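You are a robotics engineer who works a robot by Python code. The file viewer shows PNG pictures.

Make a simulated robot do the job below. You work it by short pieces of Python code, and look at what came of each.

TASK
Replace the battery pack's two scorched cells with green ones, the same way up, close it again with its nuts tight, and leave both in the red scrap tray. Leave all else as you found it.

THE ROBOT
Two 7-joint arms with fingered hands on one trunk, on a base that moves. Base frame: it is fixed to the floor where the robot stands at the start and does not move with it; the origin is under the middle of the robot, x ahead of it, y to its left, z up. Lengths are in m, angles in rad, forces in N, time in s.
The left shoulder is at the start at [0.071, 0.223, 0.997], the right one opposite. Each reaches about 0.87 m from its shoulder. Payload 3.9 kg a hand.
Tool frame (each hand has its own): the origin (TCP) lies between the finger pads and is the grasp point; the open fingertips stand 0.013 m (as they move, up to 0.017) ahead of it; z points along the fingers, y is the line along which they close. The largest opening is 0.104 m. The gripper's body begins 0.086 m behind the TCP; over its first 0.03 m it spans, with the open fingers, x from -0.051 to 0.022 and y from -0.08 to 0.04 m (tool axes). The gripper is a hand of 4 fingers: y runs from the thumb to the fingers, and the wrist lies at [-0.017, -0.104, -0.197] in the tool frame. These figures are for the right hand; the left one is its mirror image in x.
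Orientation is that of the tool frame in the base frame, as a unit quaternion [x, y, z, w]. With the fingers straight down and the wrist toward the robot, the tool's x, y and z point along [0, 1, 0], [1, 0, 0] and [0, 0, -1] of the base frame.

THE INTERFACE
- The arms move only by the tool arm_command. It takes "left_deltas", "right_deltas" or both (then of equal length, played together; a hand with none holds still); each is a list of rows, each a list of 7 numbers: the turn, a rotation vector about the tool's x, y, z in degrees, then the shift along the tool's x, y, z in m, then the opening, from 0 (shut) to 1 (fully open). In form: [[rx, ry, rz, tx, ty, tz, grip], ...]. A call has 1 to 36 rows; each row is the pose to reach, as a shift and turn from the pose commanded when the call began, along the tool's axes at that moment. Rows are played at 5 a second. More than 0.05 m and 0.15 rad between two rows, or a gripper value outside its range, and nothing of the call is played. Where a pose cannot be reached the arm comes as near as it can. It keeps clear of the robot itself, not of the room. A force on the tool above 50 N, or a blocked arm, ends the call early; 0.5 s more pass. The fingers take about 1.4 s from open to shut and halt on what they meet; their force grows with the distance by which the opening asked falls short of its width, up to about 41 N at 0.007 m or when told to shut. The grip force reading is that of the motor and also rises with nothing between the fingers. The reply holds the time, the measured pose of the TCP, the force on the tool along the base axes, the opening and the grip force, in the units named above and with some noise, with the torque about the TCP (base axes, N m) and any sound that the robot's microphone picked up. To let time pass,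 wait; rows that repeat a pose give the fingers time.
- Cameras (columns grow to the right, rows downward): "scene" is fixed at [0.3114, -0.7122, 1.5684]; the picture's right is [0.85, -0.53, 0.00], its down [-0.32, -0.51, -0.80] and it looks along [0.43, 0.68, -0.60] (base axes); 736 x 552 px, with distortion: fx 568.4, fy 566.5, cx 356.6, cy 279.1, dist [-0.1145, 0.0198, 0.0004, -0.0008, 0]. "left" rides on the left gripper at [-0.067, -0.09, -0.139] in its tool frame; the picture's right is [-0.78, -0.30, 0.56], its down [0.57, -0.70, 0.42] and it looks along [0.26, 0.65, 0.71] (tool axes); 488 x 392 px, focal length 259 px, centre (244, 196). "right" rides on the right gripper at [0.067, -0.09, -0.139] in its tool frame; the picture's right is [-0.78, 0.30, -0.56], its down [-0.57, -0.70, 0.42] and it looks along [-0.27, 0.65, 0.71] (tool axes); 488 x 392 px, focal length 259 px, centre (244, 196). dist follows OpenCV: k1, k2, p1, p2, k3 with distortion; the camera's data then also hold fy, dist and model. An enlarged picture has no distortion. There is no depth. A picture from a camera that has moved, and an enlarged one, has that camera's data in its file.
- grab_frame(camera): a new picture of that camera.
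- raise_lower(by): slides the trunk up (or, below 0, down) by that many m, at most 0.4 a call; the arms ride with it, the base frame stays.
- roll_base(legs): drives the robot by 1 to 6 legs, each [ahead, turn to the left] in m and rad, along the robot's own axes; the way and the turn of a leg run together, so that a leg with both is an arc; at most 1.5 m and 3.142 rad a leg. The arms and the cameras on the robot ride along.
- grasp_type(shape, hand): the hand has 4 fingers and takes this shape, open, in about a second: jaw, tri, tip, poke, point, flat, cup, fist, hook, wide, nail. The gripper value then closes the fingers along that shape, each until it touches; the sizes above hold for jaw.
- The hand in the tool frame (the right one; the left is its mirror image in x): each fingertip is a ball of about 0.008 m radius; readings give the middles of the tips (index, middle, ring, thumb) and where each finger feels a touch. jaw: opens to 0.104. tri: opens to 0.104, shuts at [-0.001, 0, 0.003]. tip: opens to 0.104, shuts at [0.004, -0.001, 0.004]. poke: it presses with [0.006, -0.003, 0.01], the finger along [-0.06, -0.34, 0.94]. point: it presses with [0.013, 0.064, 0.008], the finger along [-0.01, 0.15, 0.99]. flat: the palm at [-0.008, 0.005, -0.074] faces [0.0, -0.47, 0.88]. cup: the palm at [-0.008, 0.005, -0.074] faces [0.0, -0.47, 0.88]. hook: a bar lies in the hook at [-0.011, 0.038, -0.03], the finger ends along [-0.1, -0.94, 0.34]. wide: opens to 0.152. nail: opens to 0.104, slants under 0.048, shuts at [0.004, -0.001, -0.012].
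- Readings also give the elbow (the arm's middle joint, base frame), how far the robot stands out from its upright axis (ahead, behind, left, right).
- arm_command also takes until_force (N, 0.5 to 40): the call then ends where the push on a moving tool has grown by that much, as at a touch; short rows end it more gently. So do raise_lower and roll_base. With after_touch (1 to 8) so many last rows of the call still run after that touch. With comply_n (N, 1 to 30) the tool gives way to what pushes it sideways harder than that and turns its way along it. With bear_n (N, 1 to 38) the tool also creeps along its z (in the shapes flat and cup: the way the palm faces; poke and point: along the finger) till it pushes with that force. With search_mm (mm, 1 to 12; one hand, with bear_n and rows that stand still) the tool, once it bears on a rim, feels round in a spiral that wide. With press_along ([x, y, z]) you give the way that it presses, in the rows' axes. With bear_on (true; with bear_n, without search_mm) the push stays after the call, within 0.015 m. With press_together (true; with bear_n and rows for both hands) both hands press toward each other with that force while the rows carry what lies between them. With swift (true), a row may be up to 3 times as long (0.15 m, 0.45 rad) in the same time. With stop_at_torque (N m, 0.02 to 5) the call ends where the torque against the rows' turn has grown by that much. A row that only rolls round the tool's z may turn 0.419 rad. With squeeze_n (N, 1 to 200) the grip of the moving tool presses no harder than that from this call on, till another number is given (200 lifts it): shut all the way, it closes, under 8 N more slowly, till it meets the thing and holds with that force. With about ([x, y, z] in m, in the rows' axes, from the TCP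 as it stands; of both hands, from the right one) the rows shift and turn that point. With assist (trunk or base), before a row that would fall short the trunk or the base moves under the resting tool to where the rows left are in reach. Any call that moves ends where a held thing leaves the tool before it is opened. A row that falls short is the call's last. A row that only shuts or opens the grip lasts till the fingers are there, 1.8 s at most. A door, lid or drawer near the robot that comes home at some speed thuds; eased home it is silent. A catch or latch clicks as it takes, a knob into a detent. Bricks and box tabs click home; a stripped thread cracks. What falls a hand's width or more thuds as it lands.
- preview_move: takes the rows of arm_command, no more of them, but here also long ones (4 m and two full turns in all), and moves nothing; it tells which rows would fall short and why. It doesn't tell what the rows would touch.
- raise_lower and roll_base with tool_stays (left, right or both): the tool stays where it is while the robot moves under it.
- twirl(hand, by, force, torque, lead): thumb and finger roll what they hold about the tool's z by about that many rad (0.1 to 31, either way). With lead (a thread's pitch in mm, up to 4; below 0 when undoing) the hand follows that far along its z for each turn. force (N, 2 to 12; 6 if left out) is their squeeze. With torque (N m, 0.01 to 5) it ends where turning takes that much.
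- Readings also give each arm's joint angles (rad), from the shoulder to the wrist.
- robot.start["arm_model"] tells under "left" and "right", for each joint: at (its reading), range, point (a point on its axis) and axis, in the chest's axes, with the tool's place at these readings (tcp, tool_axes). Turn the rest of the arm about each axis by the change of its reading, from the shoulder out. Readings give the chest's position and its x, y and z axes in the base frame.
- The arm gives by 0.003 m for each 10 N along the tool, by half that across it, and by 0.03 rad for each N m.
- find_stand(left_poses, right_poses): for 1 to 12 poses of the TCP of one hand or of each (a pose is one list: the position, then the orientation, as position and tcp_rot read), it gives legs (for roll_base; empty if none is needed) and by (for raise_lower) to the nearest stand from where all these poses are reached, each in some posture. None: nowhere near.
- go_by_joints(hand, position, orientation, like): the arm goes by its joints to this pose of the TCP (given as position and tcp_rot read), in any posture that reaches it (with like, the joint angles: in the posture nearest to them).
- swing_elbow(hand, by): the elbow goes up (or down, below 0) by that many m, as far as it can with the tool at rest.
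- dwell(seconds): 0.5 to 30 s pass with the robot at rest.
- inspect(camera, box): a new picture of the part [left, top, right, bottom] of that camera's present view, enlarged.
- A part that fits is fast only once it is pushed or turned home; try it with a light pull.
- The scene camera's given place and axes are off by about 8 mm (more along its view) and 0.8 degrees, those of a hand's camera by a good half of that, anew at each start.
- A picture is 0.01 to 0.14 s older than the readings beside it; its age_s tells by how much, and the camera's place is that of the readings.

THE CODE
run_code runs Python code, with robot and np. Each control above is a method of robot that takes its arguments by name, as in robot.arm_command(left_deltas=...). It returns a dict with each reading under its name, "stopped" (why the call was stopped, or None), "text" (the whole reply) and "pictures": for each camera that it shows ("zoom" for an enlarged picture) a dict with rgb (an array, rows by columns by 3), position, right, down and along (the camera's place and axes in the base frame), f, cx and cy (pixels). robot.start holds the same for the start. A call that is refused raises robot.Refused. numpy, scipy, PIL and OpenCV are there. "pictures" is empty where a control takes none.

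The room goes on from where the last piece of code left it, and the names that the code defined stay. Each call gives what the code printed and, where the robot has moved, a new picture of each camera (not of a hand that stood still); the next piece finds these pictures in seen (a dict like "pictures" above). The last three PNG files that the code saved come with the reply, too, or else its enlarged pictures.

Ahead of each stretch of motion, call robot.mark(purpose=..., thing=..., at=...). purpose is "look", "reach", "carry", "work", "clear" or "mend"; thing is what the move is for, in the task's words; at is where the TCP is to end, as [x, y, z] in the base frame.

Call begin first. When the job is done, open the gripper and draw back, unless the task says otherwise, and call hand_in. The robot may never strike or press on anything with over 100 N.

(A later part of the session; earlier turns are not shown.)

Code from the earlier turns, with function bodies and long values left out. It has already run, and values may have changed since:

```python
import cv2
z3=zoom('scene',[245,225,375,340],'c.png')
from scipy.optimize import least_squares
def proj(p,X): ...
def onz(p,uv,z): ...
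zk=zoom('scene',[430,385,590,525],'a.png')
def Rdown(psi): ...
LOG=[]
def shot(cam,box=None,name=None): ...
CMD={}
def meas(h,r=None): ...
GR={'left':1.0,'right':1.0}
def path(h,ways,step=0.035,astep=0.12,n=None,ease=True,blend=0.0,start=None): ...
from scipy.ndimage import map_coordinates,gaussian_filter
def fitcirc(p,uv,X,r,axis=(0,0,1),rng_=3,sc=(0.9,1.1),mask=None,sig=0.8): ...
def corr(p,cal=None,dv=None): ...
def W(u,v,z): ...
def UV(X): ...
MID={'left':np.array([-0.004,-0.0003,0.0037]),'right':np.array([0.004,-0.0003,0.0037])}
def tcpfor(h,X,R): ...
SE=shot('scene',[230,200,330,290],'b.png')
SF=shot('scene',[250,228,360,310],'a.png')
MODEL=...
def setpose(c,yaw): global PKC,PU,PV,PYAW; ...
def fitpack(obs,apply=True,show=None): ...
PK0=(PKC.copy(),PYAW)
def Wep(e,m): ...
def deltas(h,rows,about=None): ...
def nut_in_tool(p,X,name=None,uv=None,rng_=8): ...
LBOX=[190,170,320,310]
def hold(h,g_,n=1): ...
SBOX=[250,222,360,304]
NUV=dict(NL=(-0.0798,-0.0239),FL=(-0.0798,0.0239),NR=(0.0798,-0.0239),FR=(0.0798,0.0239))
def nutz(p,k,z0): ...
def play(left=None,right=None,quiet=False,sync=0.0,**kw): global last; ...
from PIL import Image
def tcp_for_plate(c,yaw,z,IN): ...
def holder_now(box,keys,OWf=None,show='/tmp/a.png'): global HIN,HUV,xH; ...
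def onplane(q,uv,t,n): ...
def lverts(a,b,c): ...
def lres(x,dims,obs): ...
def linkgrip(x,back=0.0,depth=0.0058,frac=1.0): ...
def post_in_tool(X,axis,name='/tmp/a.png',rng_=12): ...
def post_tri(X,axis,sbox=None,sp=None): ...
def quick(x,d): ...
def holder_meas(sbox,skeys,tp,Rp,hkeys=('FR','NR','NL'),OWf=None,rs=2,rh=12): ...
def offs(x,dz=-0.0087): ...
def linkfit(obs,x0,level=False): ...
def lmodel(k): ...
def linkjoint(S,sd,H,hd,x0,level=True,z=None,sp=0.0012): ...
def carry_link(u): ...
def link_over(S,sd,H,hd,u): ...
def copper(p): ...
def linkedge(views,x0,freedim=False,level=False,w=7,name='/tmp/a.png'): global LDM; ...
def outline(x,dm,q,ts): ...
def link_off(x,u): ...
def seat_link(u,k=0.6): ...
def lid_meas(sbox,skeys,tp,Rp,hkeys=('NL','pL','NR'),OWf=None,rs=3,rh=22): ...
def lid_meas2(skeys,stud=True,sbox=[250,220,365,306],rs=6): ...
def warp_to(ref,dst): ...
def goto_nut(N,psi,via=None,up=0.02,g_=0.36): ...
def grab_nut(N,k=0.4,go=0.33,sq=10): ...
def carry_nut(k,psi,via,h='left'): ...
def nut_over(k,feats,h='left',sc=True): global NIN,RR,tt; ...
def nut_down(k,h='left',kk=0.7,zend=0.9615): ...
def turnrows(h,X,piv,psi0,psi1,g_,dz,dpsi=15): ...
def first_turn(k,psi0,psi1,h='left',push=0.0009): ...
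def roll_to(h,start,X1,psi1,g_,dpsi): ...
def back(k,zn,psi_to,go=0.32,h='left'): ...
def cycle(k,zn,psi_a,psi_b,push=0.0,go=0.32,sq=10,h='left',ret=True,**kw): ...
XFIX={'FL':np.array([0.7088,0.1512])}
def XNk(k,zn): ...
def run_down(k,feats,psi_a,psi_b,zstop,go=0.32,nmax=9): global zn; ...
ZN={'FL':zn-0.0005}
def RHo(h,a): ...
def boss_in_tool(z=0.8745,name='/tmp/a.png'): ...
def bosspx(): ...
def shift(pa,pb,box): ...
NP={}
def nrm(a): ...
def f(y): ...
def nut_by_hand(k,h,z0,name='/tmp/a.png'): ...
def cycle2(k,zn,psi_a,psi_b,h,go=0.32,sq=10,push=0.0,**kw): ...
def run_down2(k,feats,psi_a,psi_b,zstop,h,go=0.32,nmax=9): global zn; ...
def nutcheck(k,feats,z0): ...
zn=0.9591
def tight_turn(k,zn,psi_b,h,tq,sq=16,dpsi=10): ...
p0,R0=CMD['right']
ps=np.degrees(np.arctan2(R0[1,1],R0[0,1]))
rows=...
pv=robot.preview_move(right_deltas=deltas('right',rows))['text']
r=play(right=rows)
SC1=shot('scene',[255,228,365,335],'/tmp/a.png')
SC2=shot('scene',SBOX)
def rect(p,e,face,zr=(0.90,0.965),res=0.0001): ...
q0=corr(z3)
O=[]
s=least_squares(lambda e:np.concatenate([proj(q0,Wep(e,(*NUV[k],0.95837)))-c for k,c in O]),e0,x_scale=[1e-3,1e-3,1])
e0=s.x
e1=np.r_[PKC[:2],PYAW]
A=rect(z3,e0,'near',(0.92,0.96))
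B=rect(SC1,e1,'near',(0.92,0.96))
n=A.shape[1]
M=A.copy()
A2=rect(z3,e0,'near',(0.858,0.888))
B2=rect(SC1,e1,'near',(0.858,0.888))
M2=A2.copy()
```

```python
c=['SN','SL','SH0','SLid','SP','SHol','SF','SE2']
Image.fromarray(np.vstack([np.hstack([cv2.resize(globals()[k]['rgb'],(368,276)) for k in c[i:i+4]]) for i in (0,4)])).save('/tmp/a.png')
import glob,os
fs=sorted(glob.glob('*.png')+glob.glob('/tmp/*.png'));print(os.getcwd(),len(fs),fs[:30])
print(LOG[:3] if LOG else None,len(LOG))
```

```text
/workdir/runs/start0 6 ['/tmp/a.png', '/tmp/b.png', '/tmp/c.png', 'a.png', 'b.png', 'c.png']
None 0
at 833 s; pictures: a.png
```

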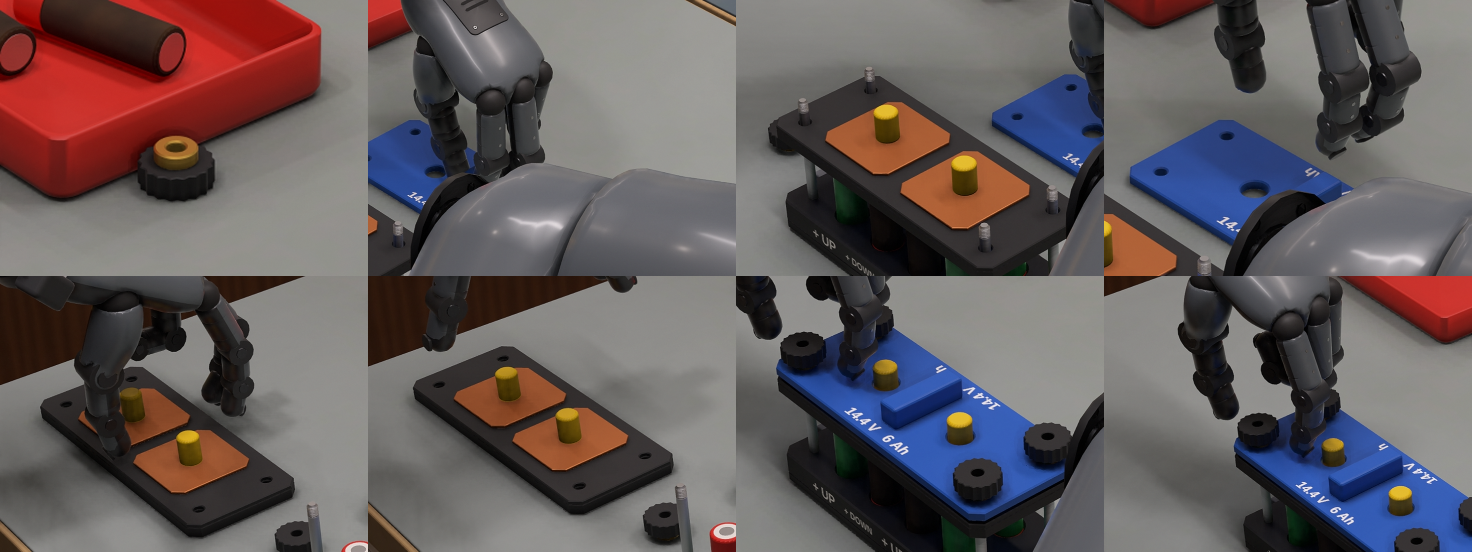

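```python
def pose_from(p,feats,e):
    q=corr(p);O=[]
    for k in feats:
        m=MODEL[k] if k[0]=='s' else (*NUV[k],0.95837,0.0032)
        X=Wep(e,m);c,rr,Q=fitcirc(q,proj(q,X),X,m[3],rng_=4,sc=(0.97,1.03));O.append((m,c))
    s=least_squares(lambda e:np.concatenate([proj(q,Wep(e,m))-c for m,c in O]),e,x_scale=[1e-3,1e-3,1]);return s.x,np.abs(s.fun).max()
def uvin(e,X):
    a=np.radians(e[2]);d=X[:2]-e[:2];return np.array([d[0]*np.sin(a)-d[1]*np.cos(a),d[0]*np.cos(a)+d[1]*np.sin(a)])
st=['sNL','sFL','sNR','sFR'];EE={}
for nm,feats,e in [('z3',list(NUV),e0),('SF',['NR','FR'],e0),('SH0',st,np.array([0.6993,0.0684,10.48])),('SK1',st,np.array([0.6993,0.0684,10.45])),('SLID',st,np.array([0.6993,0.0684,10.45])),('SC2',['sNL','sNR'],e1)]:
    p=globals()[nm];e,res_=pose_from(p,feats,e);EE[nm]=e;q=corr(p);o=[]
    for u in(-0.0339,0.0339):
        X=Wep(e,(u,0,0.9556));c,rr,Q=fitcirc(q,proj(q,X),X,0.0068,rng_=6,sc=(0.97,1.03));d=(uvin(e,onz(q,c,0.9556))-[u,0])*1000
        ray_=uvin(np.r_[0,0,e[2]],X-q['position']);ray_/=np.linalg.norm(ray_);k=np.linalg.norm((X-q['position'])[:2])/(q['position'][2]-X[2])
        o.append((d.round(2),'as height %.2f side %.2f'%(d@ray_/k,d@[ray_[1],-ray_[0]])))
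    print(nm,e,'%.2f'%res_,o)
rows_=[rect(globals()[nm],EE[nm],'near',(0.924,0.953)) for nm in('z3','SLID','SC2')]
Image.fromarray(np.vstack(rows_)).save('/tmp/a.png')
for nm,R_ in zip(('z3','SLID','SC2'),rows_):
    out=[]
    for c0_ in(150,350,950,1150):
        col=R_[:,c0_:c0_+60].astype(float).mean(1);b=col[:,2];g_=np.gradient(gaussian_filter(b,1.5));i1=60+np.argmin(g_[60:125]);i2=125+np.argmin(g_[125:160])
        out.append((round(0.953-i1*1e-4,4),round(0.953-i2*1e-4,4)))
    print(nm,out)
```

```text
z3 [0.7008 0.069  7.0861] 0.14 [(array([-0.15,  0.08]), 'as height 0.12 side -0.01'), (array([-0.13,  0.14]), 'as height 0.14 side 0.04')]
SF [0.6988 0.069  8.6149] 0.11 [(array([-0.09, -0.01]), 'as height 0.05 side -0.06'), (array([-0.08,  0.06]), 'as height 0.07 side 0.00')]
SH0 [ 0.6993  0.0684 10.4411] 0.29 [(array([0.14, 0.44]), 'as height 0.10 side 0.44'), (array([0.21, 0.87]), 'as height 0.27 side 0.81')]
SK1 [ 0.6993  0.0682 10.4434] 0.25 [(array([-0.96,  0.04]), 'as height 0.55 side -0.52'), (array([-0.11,  0.54]), 'as height 0.30 side 0.35')]
SLID [ 0.6993  0.0684 10.4497] 0.24 [(array([-0.48,  0.18]), 'as height 0.33 side -0.13'), (array([-0.07,  0.44]), 'as height 0.24 side 0.30')]
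SC2 [0.7014 0.0687 9.8423] 0.07 [(array([-0.52,  0.12]), 'as height 0.34 side -0.20'), (array([-0.09,  0.28]), 'as height 0.18 side 0.17')]
z3 [(np.float64(0.9432), np.float64(0.9387)), (np.float64(0.9433), np.float64(0.9388)), (np.float64(0.9434), np.float64(0.9389)), (np.float64(0.9434), np.float64(0.9389))]
SLID [(np.float64(0.9441), np.float64(0.9397)), (np.float64(0.9441), np.float64(0.9397)), (np.float64(0.9441), np.float64(0.9396)), (np.float64(0.9441), np.float64(0.9396))]
SC2 [(np.float64(0.9429), np.float64(0.9384)), (np.float64(0.9429), np.float64(0.9385)), (np.float64(0.943), np.float64(0.9385)), (np.float64(0.943), np.float64(0.9385))]
at 833 s; pictures: a.png
```

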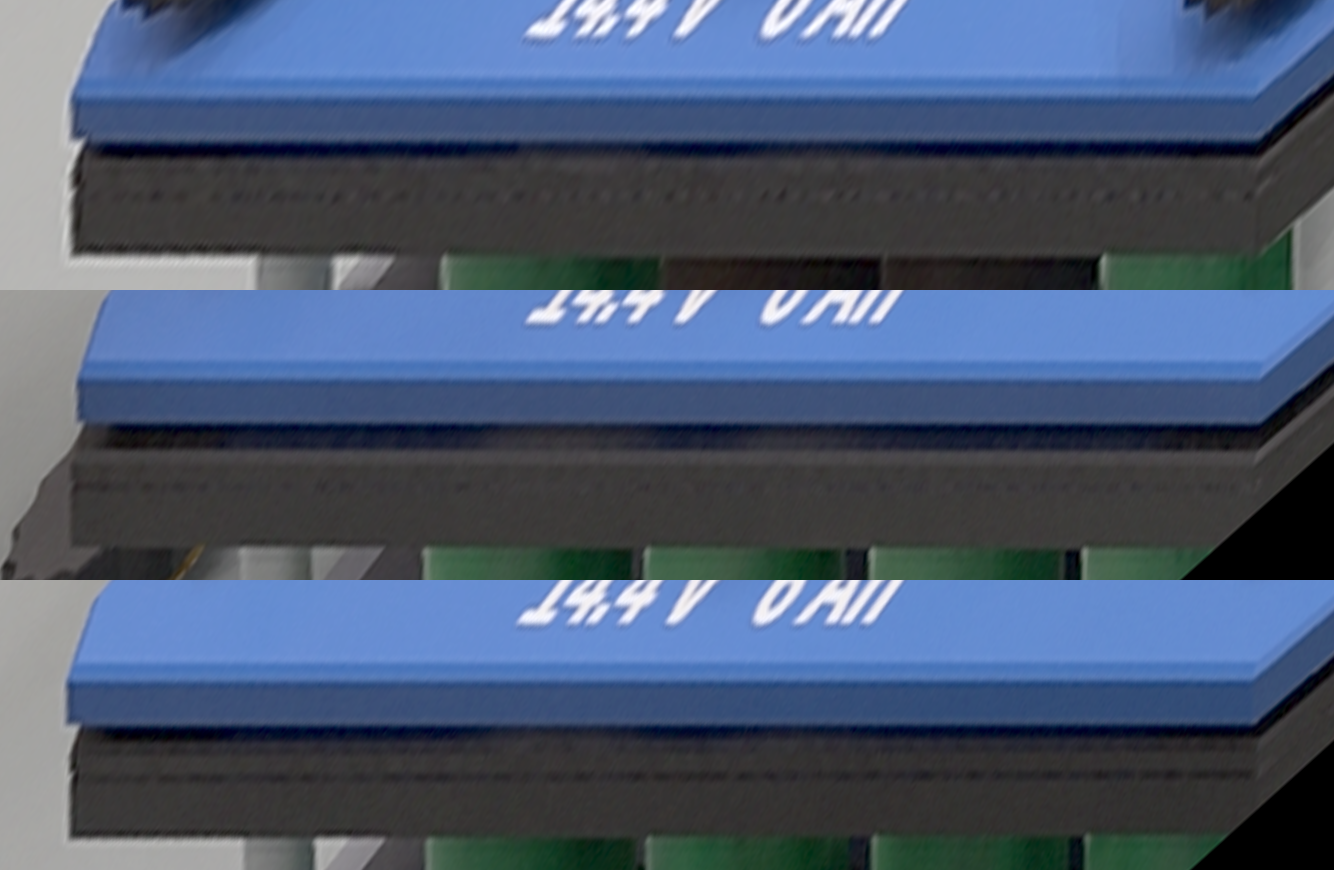

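```python
def rtop(p,e,z=0.9443,res=0.00015):
    q=corr(p);U,V=np.meshgrid(np.arange(-0.11,0.11,res),np.arange(0.05,-0.05,-res));a=np.radians(e[2])
    X=np.stack([e[0]+U*np.sin(a)+V*np.cos(a),e[1]-U*np.cos(a)+V*np.sin(a),0*U+z],-1)
    uv=proj(q,X.reshape(-1,3)).reshape(*U.shape,2).astype(np.float32)
    return cv2.remap(p['rgb'],uv[...,0],uv[...,1],cv2.INTER_CUBIC)
TT={nm:rtop(globals()[nm],EE[nm]) for nm in('z3','SLID','SC2')}
Image.fromarray(np.vstack([TT['z3'],TT['SC2']])).save('/tmp/a.png')
def pshift(A,B,u,v,hw=0.007):
    x,y=int((u+0.11)/0.00015),int((0.05-v)/0.00015);h=int(hw/0.00015)
    a=cv2.cvtColor(A,cv2.COLOR_RGB2GRAY).astype(np.float32);b=cv2.cvtColor(B,cv2.COLOR_RGB2GRAY).astype(np.float32)
    m=cv2.matchTemplate(b[y-h-18:y+h+18,x-h-18:x+h+18],a[y-h:y+h,x-h:x+h],cv2.TM_CCOEFF_NORMED);c=m.max();m=cv2.resize(m,None,fx=4,fy=4,interpolation=cv2.INTER_CUBIC)
    j,i=np.unravel_index(m.argmax(),m.shape);return np.round([((i+.5)/4-.5-18)*0.15,-((j+.5)/4-.5-18)*0.15,c],2)
for nm in('SLID','SC2'):
    print(nm)
    for lab,u,v in[('near text L',-0.018,-0.030),('near text R',0.018,-0.030),('far text',0.015,0.030),('far h',-0.025,0.031),('corner NL',-0.094,-0.034),('corner NR',0.092,-0.035),('corner FR',0.096,0.033)]:
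        print('  ',lab,pshift(TT['z3'],TT[nm],u,v,0.006))
```

```text
SLID
   near text L [-0.06  0.62  0.99]
   near text R [-0.06  0.58  0.99]
   far text [0.06 0.66 0.99]
   far h [0.06 0.66 0.99]
   corner NL [ 0.39 -0.09  0.75]
   corner NR [-0.24  0.54  0.61]
   corner FR [-2.76  2.19  0.89]
SC2
   near text L [-0.09 -0.32  0.99]
   near text R [-0.09 -0.28  0.99]
   far text [-0.09 -0.28  0.99]
   far h [-0.06 -0.28  0.99]
   corner NL [ 0.06 -0.84  0.8 ]
   corner NR [-0.24 -0.24  0.61]
   corner FR [-0.36 -0.51  0.99]
at 833 s; pictures: a.png
```

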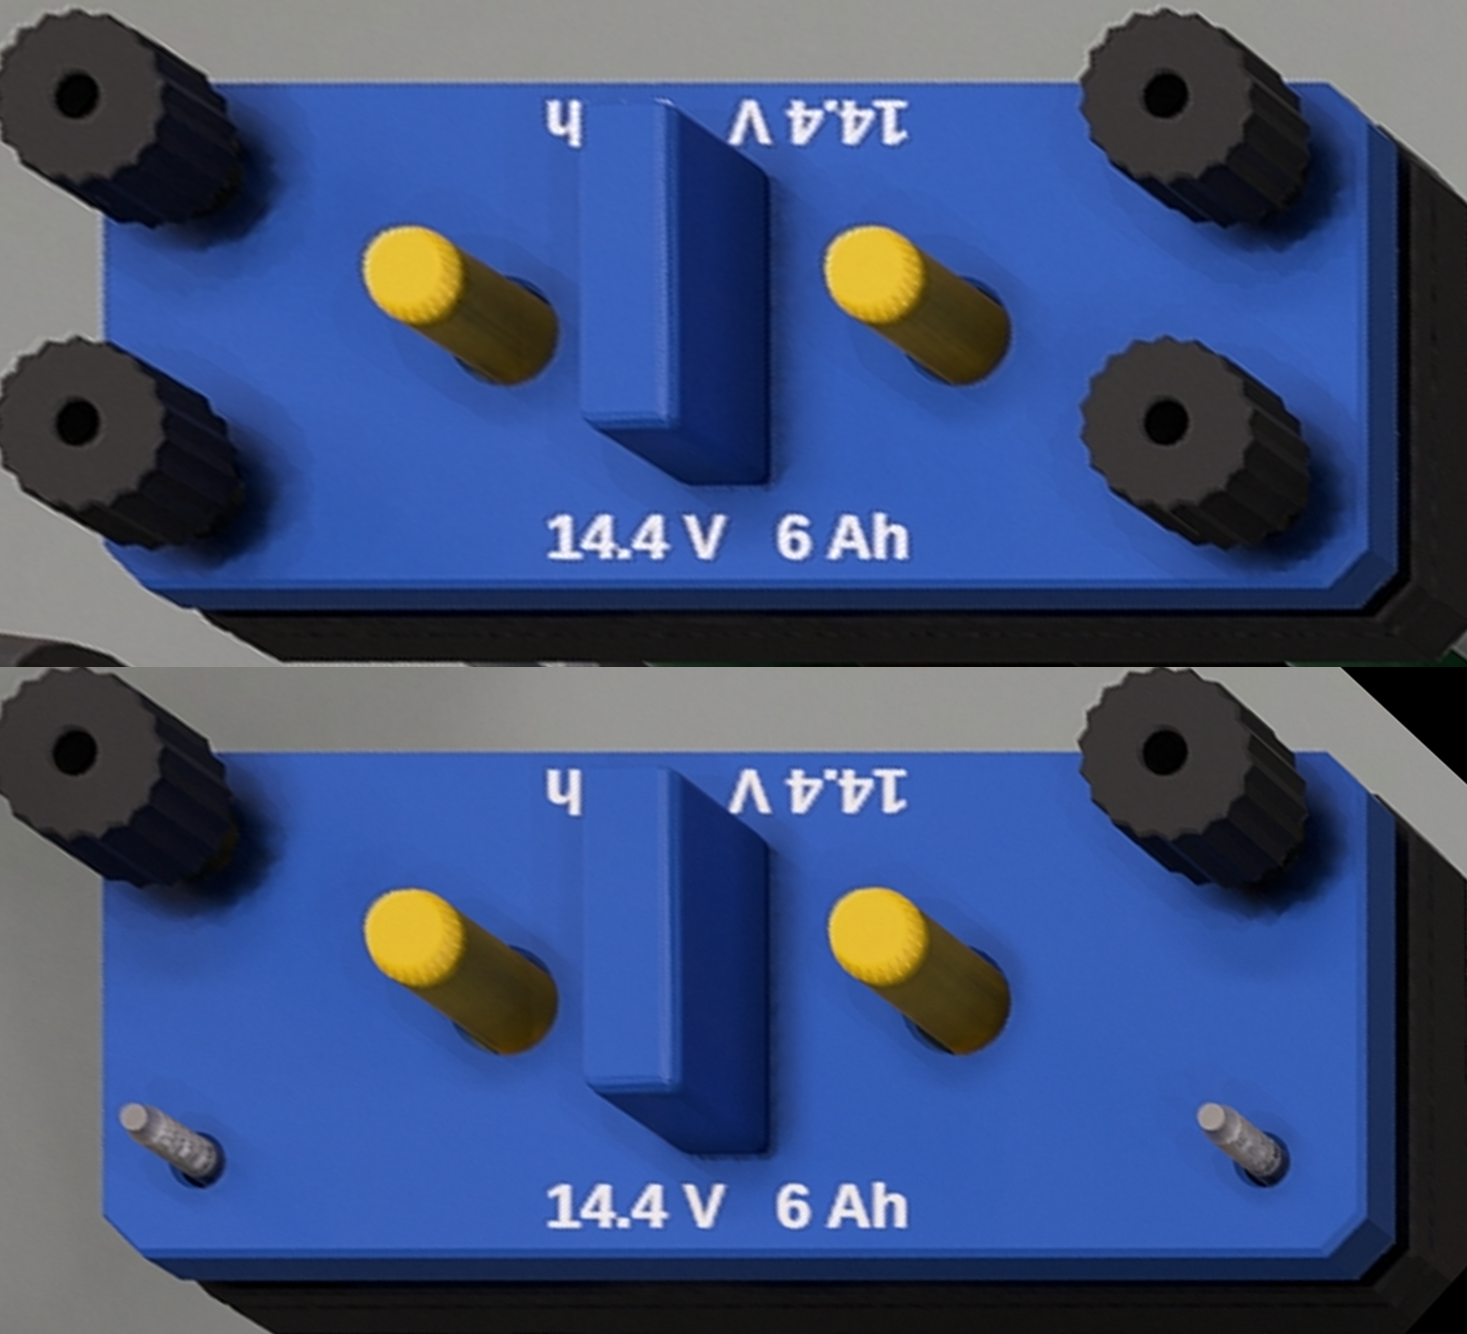

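```python
r=robot.grasp_type(shape='tip',hand='left');last=r;GR['left']=1.0
N3=NP['NR'];R=Rdown(2);g0=tcpfor('left',[N3[0],N3[1],N3[2]-0.0035],R)
rows=path('left',[(np.array([0.70,0.05,1.02]),R,0.6),(np.array([0.685,-0.09,1.0]),R,0.38),(g0+[0,0,0.055],R,0.36),(g0+[0,0,0.024],R,0.36)],step=0.04,blend=0.7)+[(g0+[0,0,0.02],R,0.36)]
pv=robot.preview_move(left_deltas=deltas('left',rows))['text'];print(pv);assert pv.startswith('every')
robot.mark(purpose='reach',thing='nut',at=[float(v) for v in g0])
r=play(left=rows)
P=nut_in_tool(shot('left',LBOX),N3,'/tmp/a.png',rng_=20)
```

```text
every row is in reach
left fingertips at the last pose, as now bent (base frame): [[0.741, -0.133, 0.89], [0.678, -0.112, 0.939], [0.674, -0.093, 0.947], [0.622, -0.125, 0.892]]
left err mm [-0.8  2.5 -1.8] deg [ 0.16  0.16 -0.22]
left [ 0.6825 -0.1212  0.8929] F [-0.2, 0.3, -0.6] T [-0.02, -0.02, -0.03] w 0.0378 gf 0.0 q [1.496, 0.412, -1.669, 1.812, 0.782, -1.37, 1.937]
stopped: None t 836.8
nut top seen at [ 0.6835 -0.1274  0.8745] r 3.17 off mm [0.8 0.4 0. ] in tool [-6.6  1.  17.5]
at 837 s; pictures: scene, left, a.png
```

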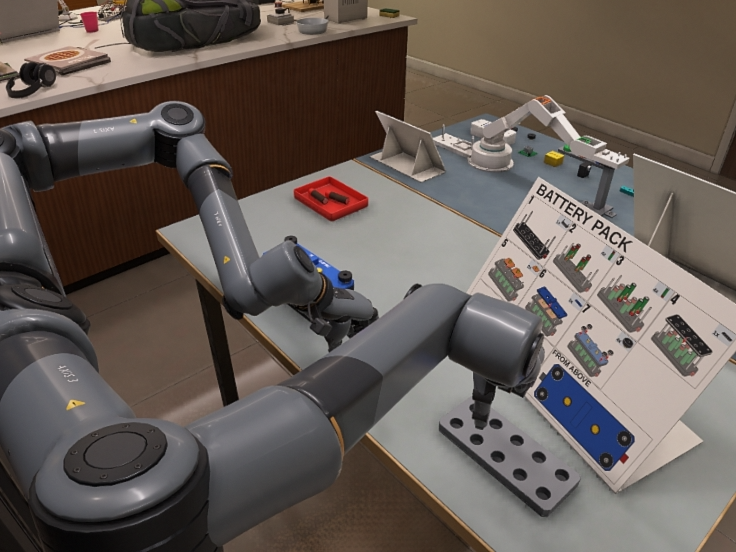

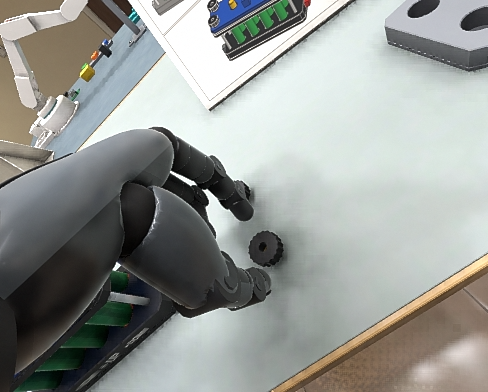

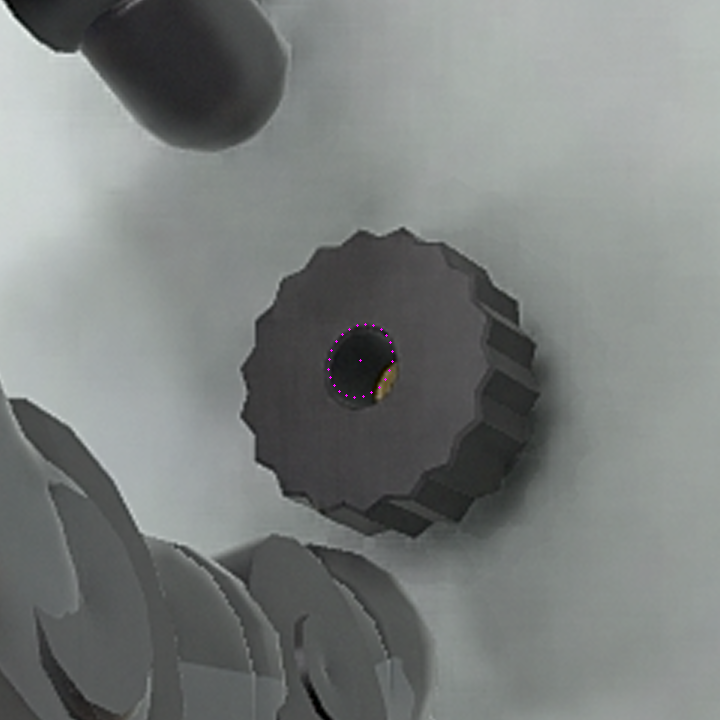

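```python
r=grab_nut(np.array([0.683,-0.1278,0.8745]),k=0.35)
assert r and r.get('left_touch') and r['left_touch'][0] and r['left_touch'][3]
NIN=np.array([-0.0032,-0.0010,-0.0008])
p0=CMD['left'][0]
r=carry_nut('NR',2,[(p0+[0.001,0.002,0.06],None,None),(np.array([0.686,-0.085,0.984]),None,None),(np.array([0.69,-0.03,0.984]),None,None)])
s=shot('scene',SBOX,'/tmp/b.png')
```

```text
left err mm [-1.4  0.2 -0.5] deg [ 0.16  0.16 -0.22]
left [ 0.6822 -0.1235  0.8742] F [1.2, -0.1, -0.2] T [-0.02, 0.01, 0.0] w 0.0348 gf 0.0 q [1.466, 0.384, -1.693, 1.773, 0.749, -1.351, 1.948]
stopped: None t 838.1
nut top seen at [ 0.6836 -0.1274  0.8745] r 3.38 off mm [0.6 0.4 0. ] in tool [-4.3  0.9 -0.9]
e [-0.2  1.6 -1.1] None
left err mm [-0.6 -0.1 -1.1] deg [ 0.16  0.16 -0.22]
left [ 0.6839 -0.1238  0.8743] F [-0.1, -0.4, 0.7] T [-0.01, 0.03, -0.04] w 0.0211 gf 9.9 q [1.466, 0.382, -1.691, 1.768, 0.75, -1.349, 1.944]
stopped: None t 839.6
>> left_touch: [[-0.0074, 0.0118, 0.0037], -, -, [-0.0012, -0.0122, 0.0022]]
[[-0.0074, 0.0118, 0.0037], None, None, [-0.0012, -0.0122, 0.0022]] [[-0.0084, 0.0162, 0.004], [0.0108, -0.0027, -0.052], [0.0301, -0.0072, -0.0602], [0.0008, -0.0187, 0.0021]]
nut top seen at [ 0.6848 -0.1263  0.8745] r 3.12 off mm [1.8 1.5 0. ] in tool [-2.4  1.1 -0.1]
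[[ 0.6845 -0.1237  0.8814]
 [ 0.6848 -0.1231  0.8977]
 [ 0.6853 -0.121   0.9245]
 [ 0.6856 -0.1113  0.9486]
 [ 0.6859 -0.095   0.97  ]
 [ 0.6869 -0.0739  0.9824]
 [ 0.6887 -0.0476  0.9838]
 [ 0.691  -0.0216  0.9793]
 [ 0.6923 -0.0108  0.9737]
 [ 0.6923 -0.0108  0.9697]]
left err mm [ 0.6  0.1 -2. ] deg [ 0.08  0.08 -0.22]
left [ 0.6929 -0.0107  0.9677] F [0.0, 0.4, 0.7] T [0.02, -0.01, 0.01] w 0.021 gf 10.0 q [1.524, 0.848, -1.571, 2.147, 0.857, -1.368, 1.796]
stopped: None t 842.2
>> left_touch: [[-0.0072, 0.0107, 0.0039], -, -, [-0.002, -0.0117, 0.0026]]
[[-0.0072, 0.0107, 0.0039], None, None, [-0.002, -0.0117, 0.0026]]
at 842 s; pictures: scene, left, a.png, b.png
```

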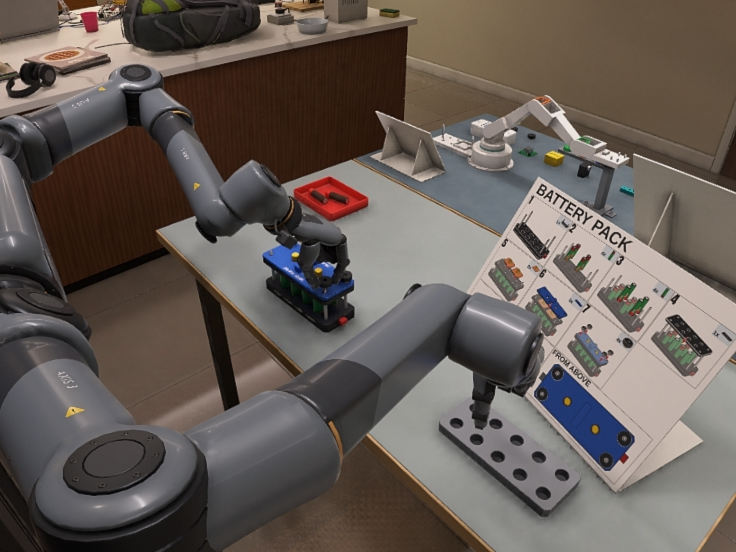

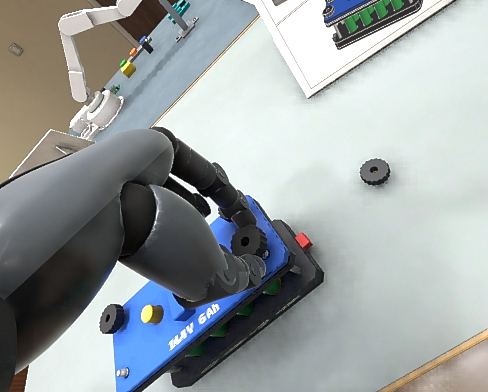

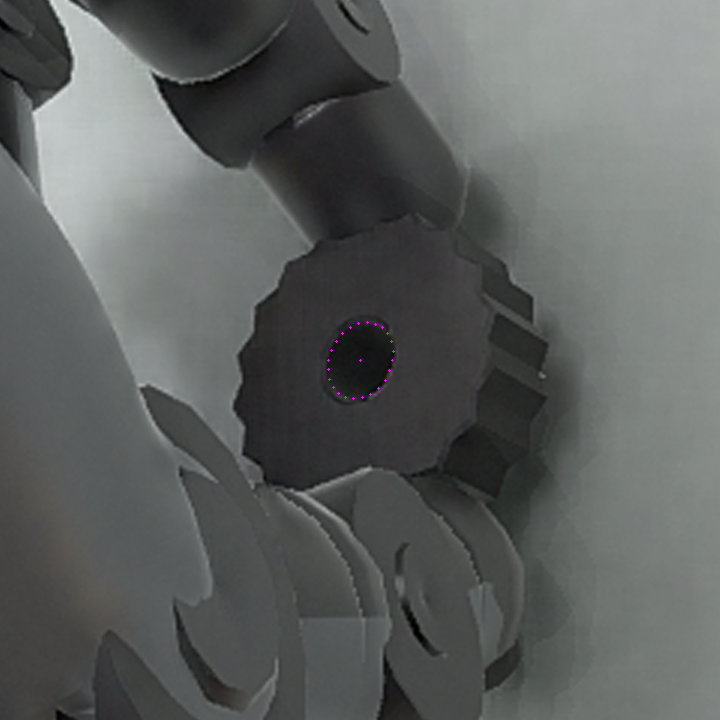

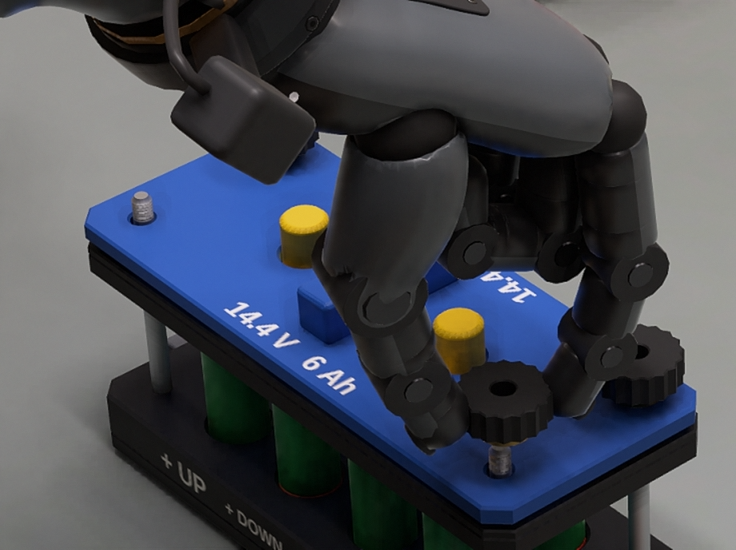

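```python
MODEL['FR']=(*NUV['FR'],0.9591,0.0032)
qS=corr(SC2)
for k in('pL','pR'):
    m=MODEL[k];X=W(*m[:3]);c,rr,Q=fitcirc(qS,proj(qS,X),X,m[3],rng_=4,sc=(0.97,1.03));uv=np.array(UV(onz(qS,c,m[2])))[:2];MODEL[k]=(uv[0],uv[1],m[2],m[3])
P=nut_over('NR',['sNL','pL',(NP['FR'],0.0033)])
off=np.array(UV(P))[:2]-NUV['NR'];assert np.linalg.norm(off)<0.004 and 0.966<P[2]<0.975
```

```text
true tcp [ 0.6925 -0.0109  0.9703] - cmd mm [ 0.2 -0.1  0.6] deg [ 0.27  0.19 -0.3 ] - reading [-0.4 -0.2  2.6] res mm [-0.02  0.03  0.   -0.04  0.01 -0.  ]
nut top [ 0.6938 -0.0135  0.9695] gap [0.0001 0.0001] off stud u,v [-0.1  2.5] in tool [-2.7  1.3  0.8]
at 842 s; pictures: c.png, a.png
```

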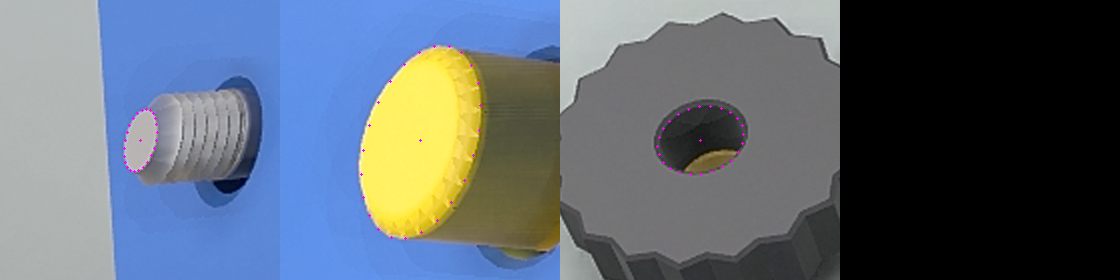

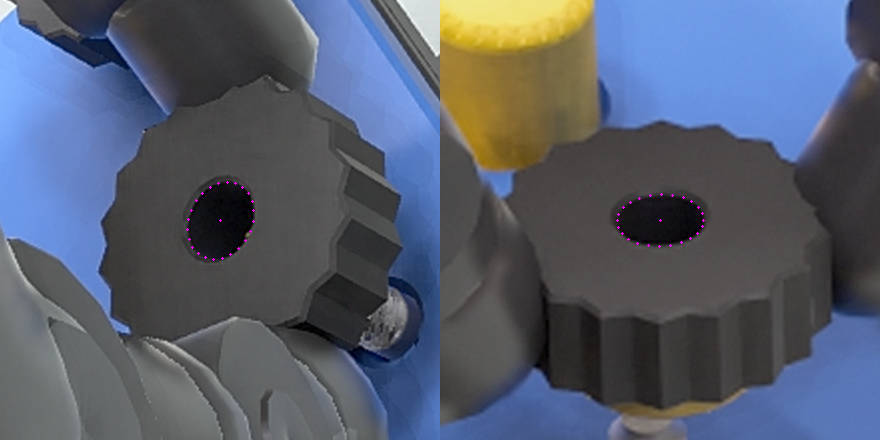

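```python
r=nut_down('NR',kk=0.6)
P=nut_over('NR',['sNL','pL',(NP['FR'],0.0033)])
```

```text
left err mm [-0.3  1.  -0.7] deg [ 0.24  0.09 -0.06]
left [ 0.6897 -0.0104  0.9616] F [2.6, 0.7, 0.1] T [0.01, -0.01, 0.01] w 0.0211 gf 9.9 q [1.511, 0.841, -1.581, 2.15, 0.836, -1.37, 1.81]
stopped: None t 843.8
>> left_touch: [[-0.0075, 0.0117, 0.0043], -, -, [-0.0022, -0.0118, 0.0022]]
[[-0.0075, 0.0117, 0.0043], None, None, [-0.0022, -0.0118, 0.0022]]
true tcp [ 0.69   -0.0111  0.9629] - cmd mm [-0.   0.3  0.6] deg [ 0.34  0.15 -0.21] - reading [ 0.3 -0.7  1.3] res mm [-0.    0.03 -0.01 -0.05  0.01 -0.  ]
nut top [ 0.6915 -0.0139  0.9627] gap [0.0001 0.0001] off stud u,v [-0.1  0.1] in tool [-2.8  1.4  0.2]
at 844 s; pictures: scene, left, c.png, a.png
```

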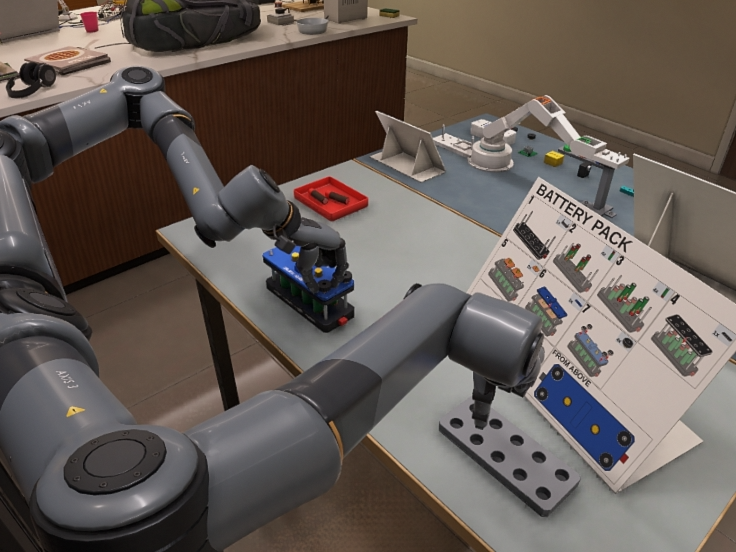

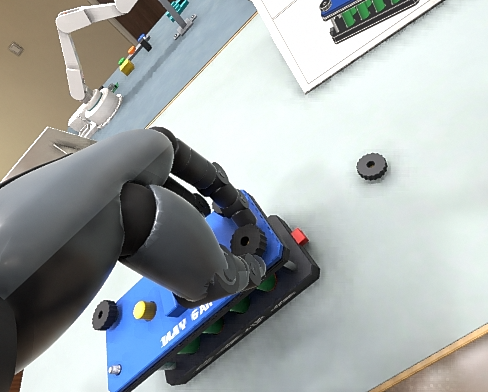

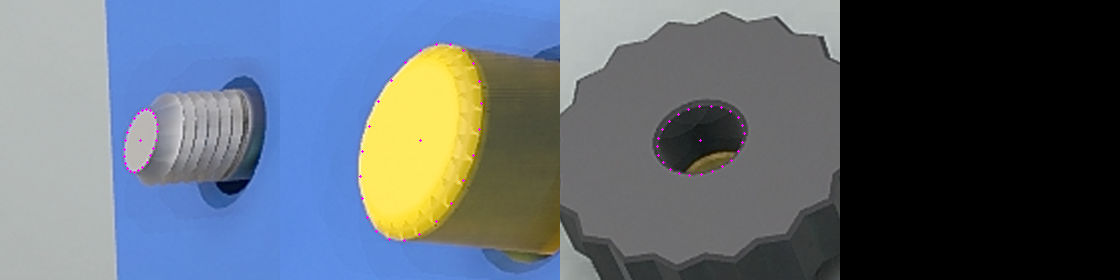

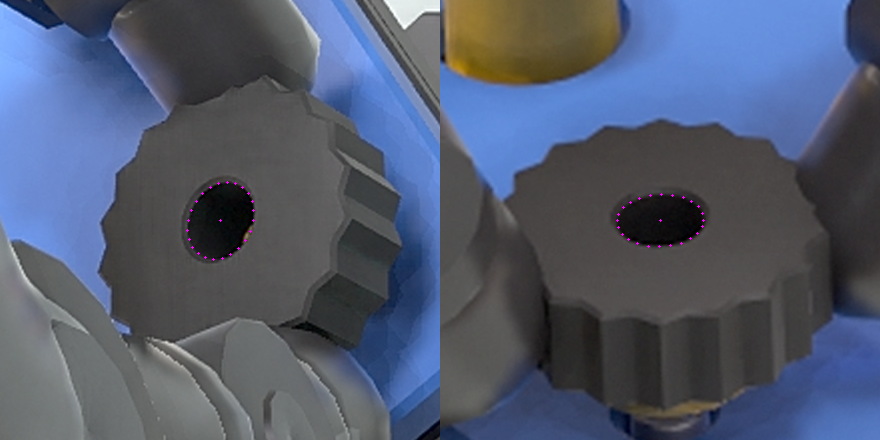

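```python
def first_turn(k,psi0,psi1,h='left',push=0.0009,w=0.8):
    piv=np.r_[w*NIN[:2]+(1-w)*MID[h][:2],NIN[2]];p0,R0=CMD[h];X=p0+R0@piv;X0=W(*NUV[k],X[2])
    print('pivot off stud',((X-X0)*1000).round(1))
    robot.mark(purpose='work',thing='nut',at=[float(v) for v in X0-Rdown(psi1)@piv])
    lead=abs(psi1-psi0)/360*0.001
    rows=turnrows(h,X0,piv,psi0,psi1,GR[h],lambda x:-lead*x-push*min(1,x*4),dpsi=14)
    r=play(**{h:rows},about=[float(x) for x in piv],stop_at_torque=0.2);return r
r=first_turn('NR',2,-138,push=0.0006);assert not r['stopped']
XFIX['NR']=W(*NUV['NR'],0)[:2];zn=0.9625
r=back('NR',zn,2,go=0.31);print(r['stopped'],r['left_ft_force'],r.get('left_touch'))
NR_=['sNL','pL','pR'];zn=nutcheck('NR',NR_,zn)
```

```text
pivot off stud [-0.3 -0.4  0. ]
left err mm [-0.9 -0.4 -0.4] deg [-0.06  0.15 -0.16]
left [ 0.6933 -0.016   0.9609] F [-2.5, -2.5, 0.1] T [0.0, 0.0, 0.06] w 0.0215 gf 9.9 q [1.447, 0.632, -1.264, 1.379, 2.201, -1.445, -1.433]
stopped: None t 846.5
>> left_touch: [[-0.0069, 0.0123, 0.0039], -, -, [-0.0013, -0.0125, 0.0023]]
None [1.0, -0.4, 0.1] None
pack [0.7012 0.0686 9.784 ] moved mm [-0.1 -0.1] deg -0.05 res [-0.   0.   0.1  0.1 -0.1 -0.1]
   nut top z 0.9625 side off mm 0.04 r 3.30
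at 850 s; pictures: scene, left, c.png, b.png
```

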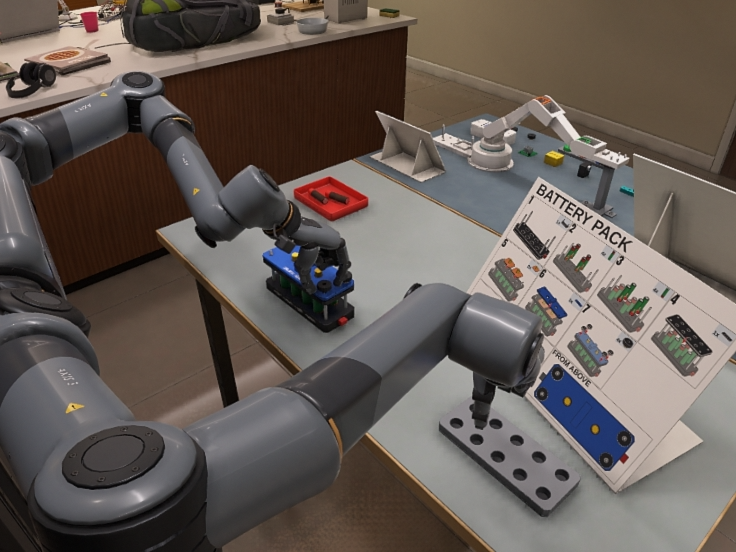

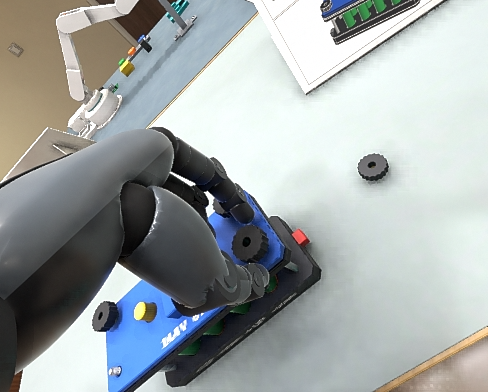

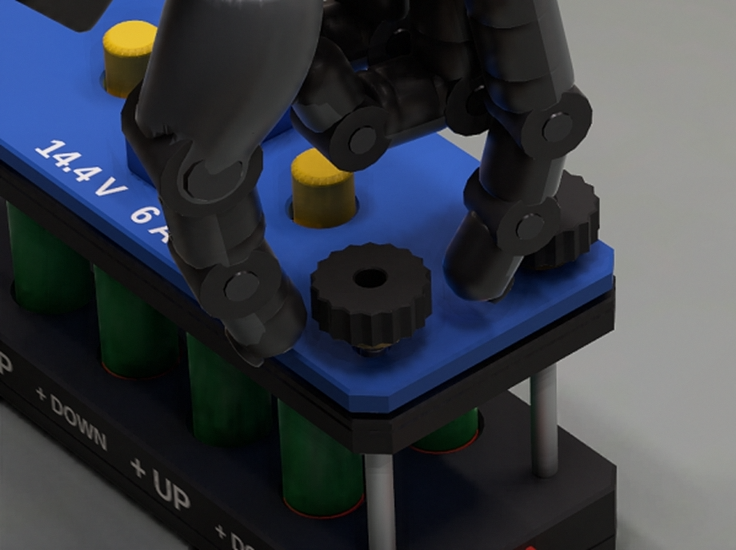

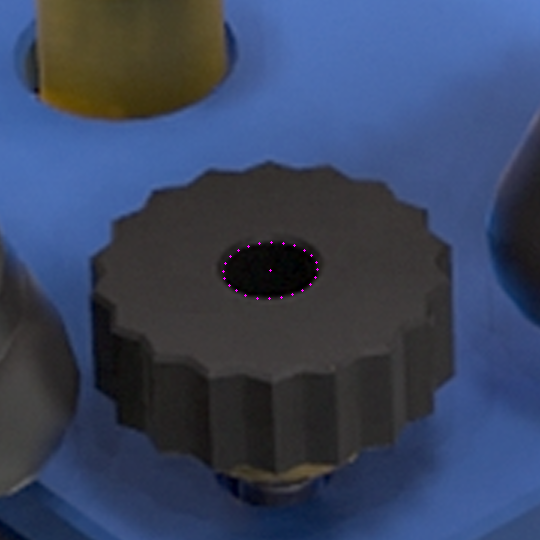

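```python
run_down('NR',NR_,2,-138,0.9593,go=0.31,nmax=8)
```

```text
t 856.2 F [-0.4, 0.5, 0.2] T [0.02, 0.03, -0.02] w 0.033 None err [-0.9  0.4 -2.2]
pack [0.7012 0.0686 9.7514] moved mm [-0.   0.1] deg -0.03 res [-0.1 -0.   0.1  0.  -0.  -0. ]
   nut top z 0.9621 side off mm 0.05 r 3.29
   sank 0.41
t 862.5 F [-0.4, -0.2, -0.9] T [0.01, -0.01, 0.0] w 0.0314 None err [-1.2 -1.  -1.5]
pack [0.701  0.0685 9.5075] moved mm [-0.2 -0.1] deg -0.24 res [-0.  -0.1 -0.   0.1  0.  -0. ]
   nut top z 0.9619 side off mm 0.53 r 3.31
   sank 0.18
t 868.5 F [-0.2, 0.9, 1.5] T [0.0, -0.02, -0.01] w 0.0332 None err [-1.6 -0.6 -1.7]
pack [0.701  0.0686 9.5946] moved mm [0.1 0. ] deg 0.09 res [-0.  -0.   0.1  0.1 -0.  -0. ]
   nut top z 0.9614 side off mm 0.40 r 3.32
   sank 0.45
t 874.6 F [-0.3, -0.4, 0.1] T [0.0, 0.0, 0.01] w 0.0335 None err [ 0.2 -1.4 -0.8]
pack [0.7008 0.0685 9.3927] moved mm [-0.2 -0.1] deg -0.20 res [-0.  -0.1 -0.   0.1  0.  -0. ]
   nut top z 0.9613 side off mm 0.81 r 3.31
   sank 0.18
t 880.8 F [-0.5, -0.4, -0.5] T [-0.02, 0.01, -0.01] w 0.0343 None err [-1.   1.  -1.8]
pack [0.7009 0.0686 9.5115] moved mm [0.1 0.1] deg 0.12 res [-0.  -0.1  0.   0.1 -0.  -0. ]
   nut top z 0.9607 side off mm 0.50 r 3.30
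   sank 0.52
t 887.0 F [-0.2, -0.3, -0.3] T [0.01, 0.03, 0.0] w 0.0326 None err [ 0.4  0.7 -2.3]
pack [0.7011 0.0686 9.6456] moved mm [ 0.1 -0. ] deg 0.13 res [-0.   0.   0.1  0.1 -0.  -0.1]
   nut top z 0.9602 side off mm 0.23 r 3.31
   sank 0.49
t 893.0 F [-0.2, 0.0, 0.6] T [0.01, 0.0, 0.04] w 0.0309 None err [-0.7 -1.7  0. ]
pack [0.7011 0.0686 9.6538] moved mm [0. 0.] deg 0.01 res [-0.  -0.   0.1  0.1 -0.  -0. ]
   nut top z 0.9599 side off mm 0.20 r 3.31
   sank 0.40
t 898.9 F [-0.1, -0.2, -0.2] T [-0.03, 0.0, 0.0] w 0.0332 None err [ 0.1  0.2 -1.2]
pack [0.7013 0.0685 9.7524] moved mm [ 0.2 -0. ] deg 0.10 res [ 0.1  0.  -0.1 -0.1  0.1  0.1]
   nut top z 0.9594 side off mm 0.08 r 3.31
   sank 0.42
at 899 s; pictures: scene, left, c.png, b.png
```

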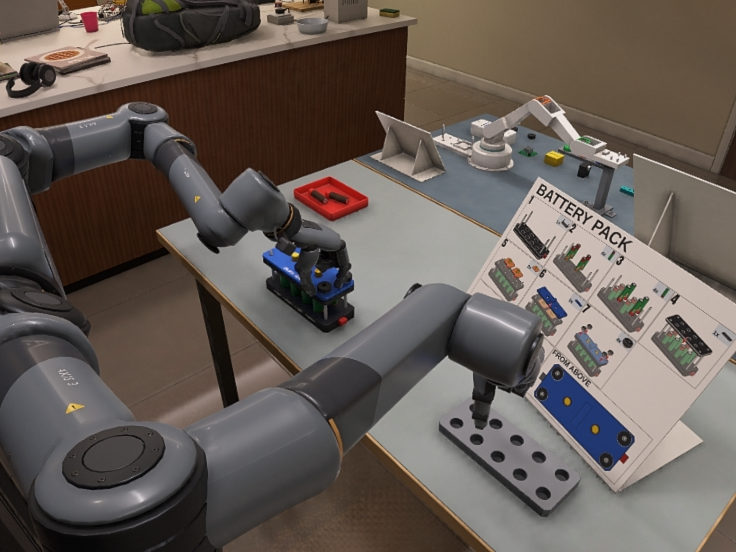

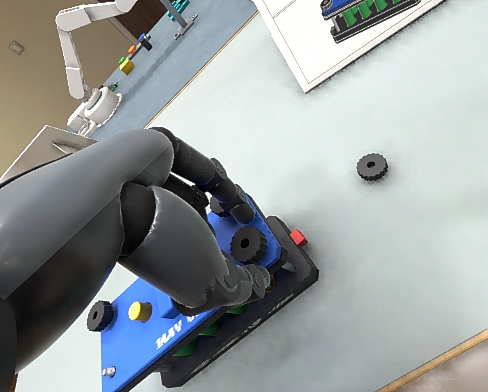

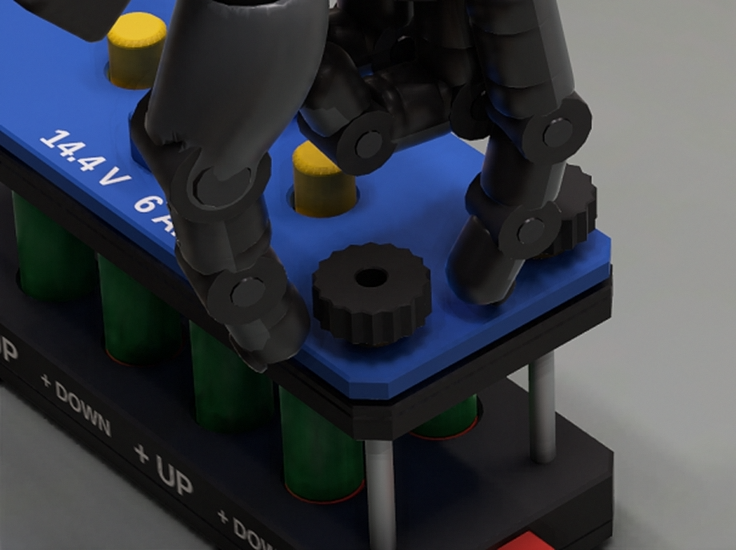

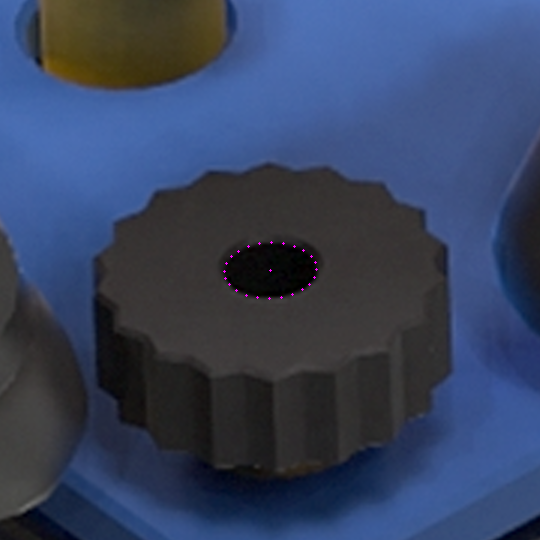

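```python
r=tight_turn('NR',zn,-138,'left',0.12,sq=18)
s=shot('scene',SBOX,'/tmp/a.png');p=shot('left',LBOX,'/tmp/b.png')
```

```text
>> left_mean force: [-0.18, -1.14, 0.28]
>> left_touch: [[-0.0058, 0.0104, 0.0048], -, -, [0.0006, -0.0128, 0.0021]]
>> right_mean force: [0.34, 0.06, 0.08]
>> left_touch: [[-0.0079, 0.0103, 0.0042], -, -, [-0.0023, -0.0128, 0.0021]]
t 903.7 turned 140 to psi -138 T0 [0.01, -0.01, 0.05] F [-3.3, 0.4, 0.3] T [-0.03, 0.04, 0.05] w 0.0179 gf 18.4 None
at 904 s; pictures: scene, left, a.png, b.png
```

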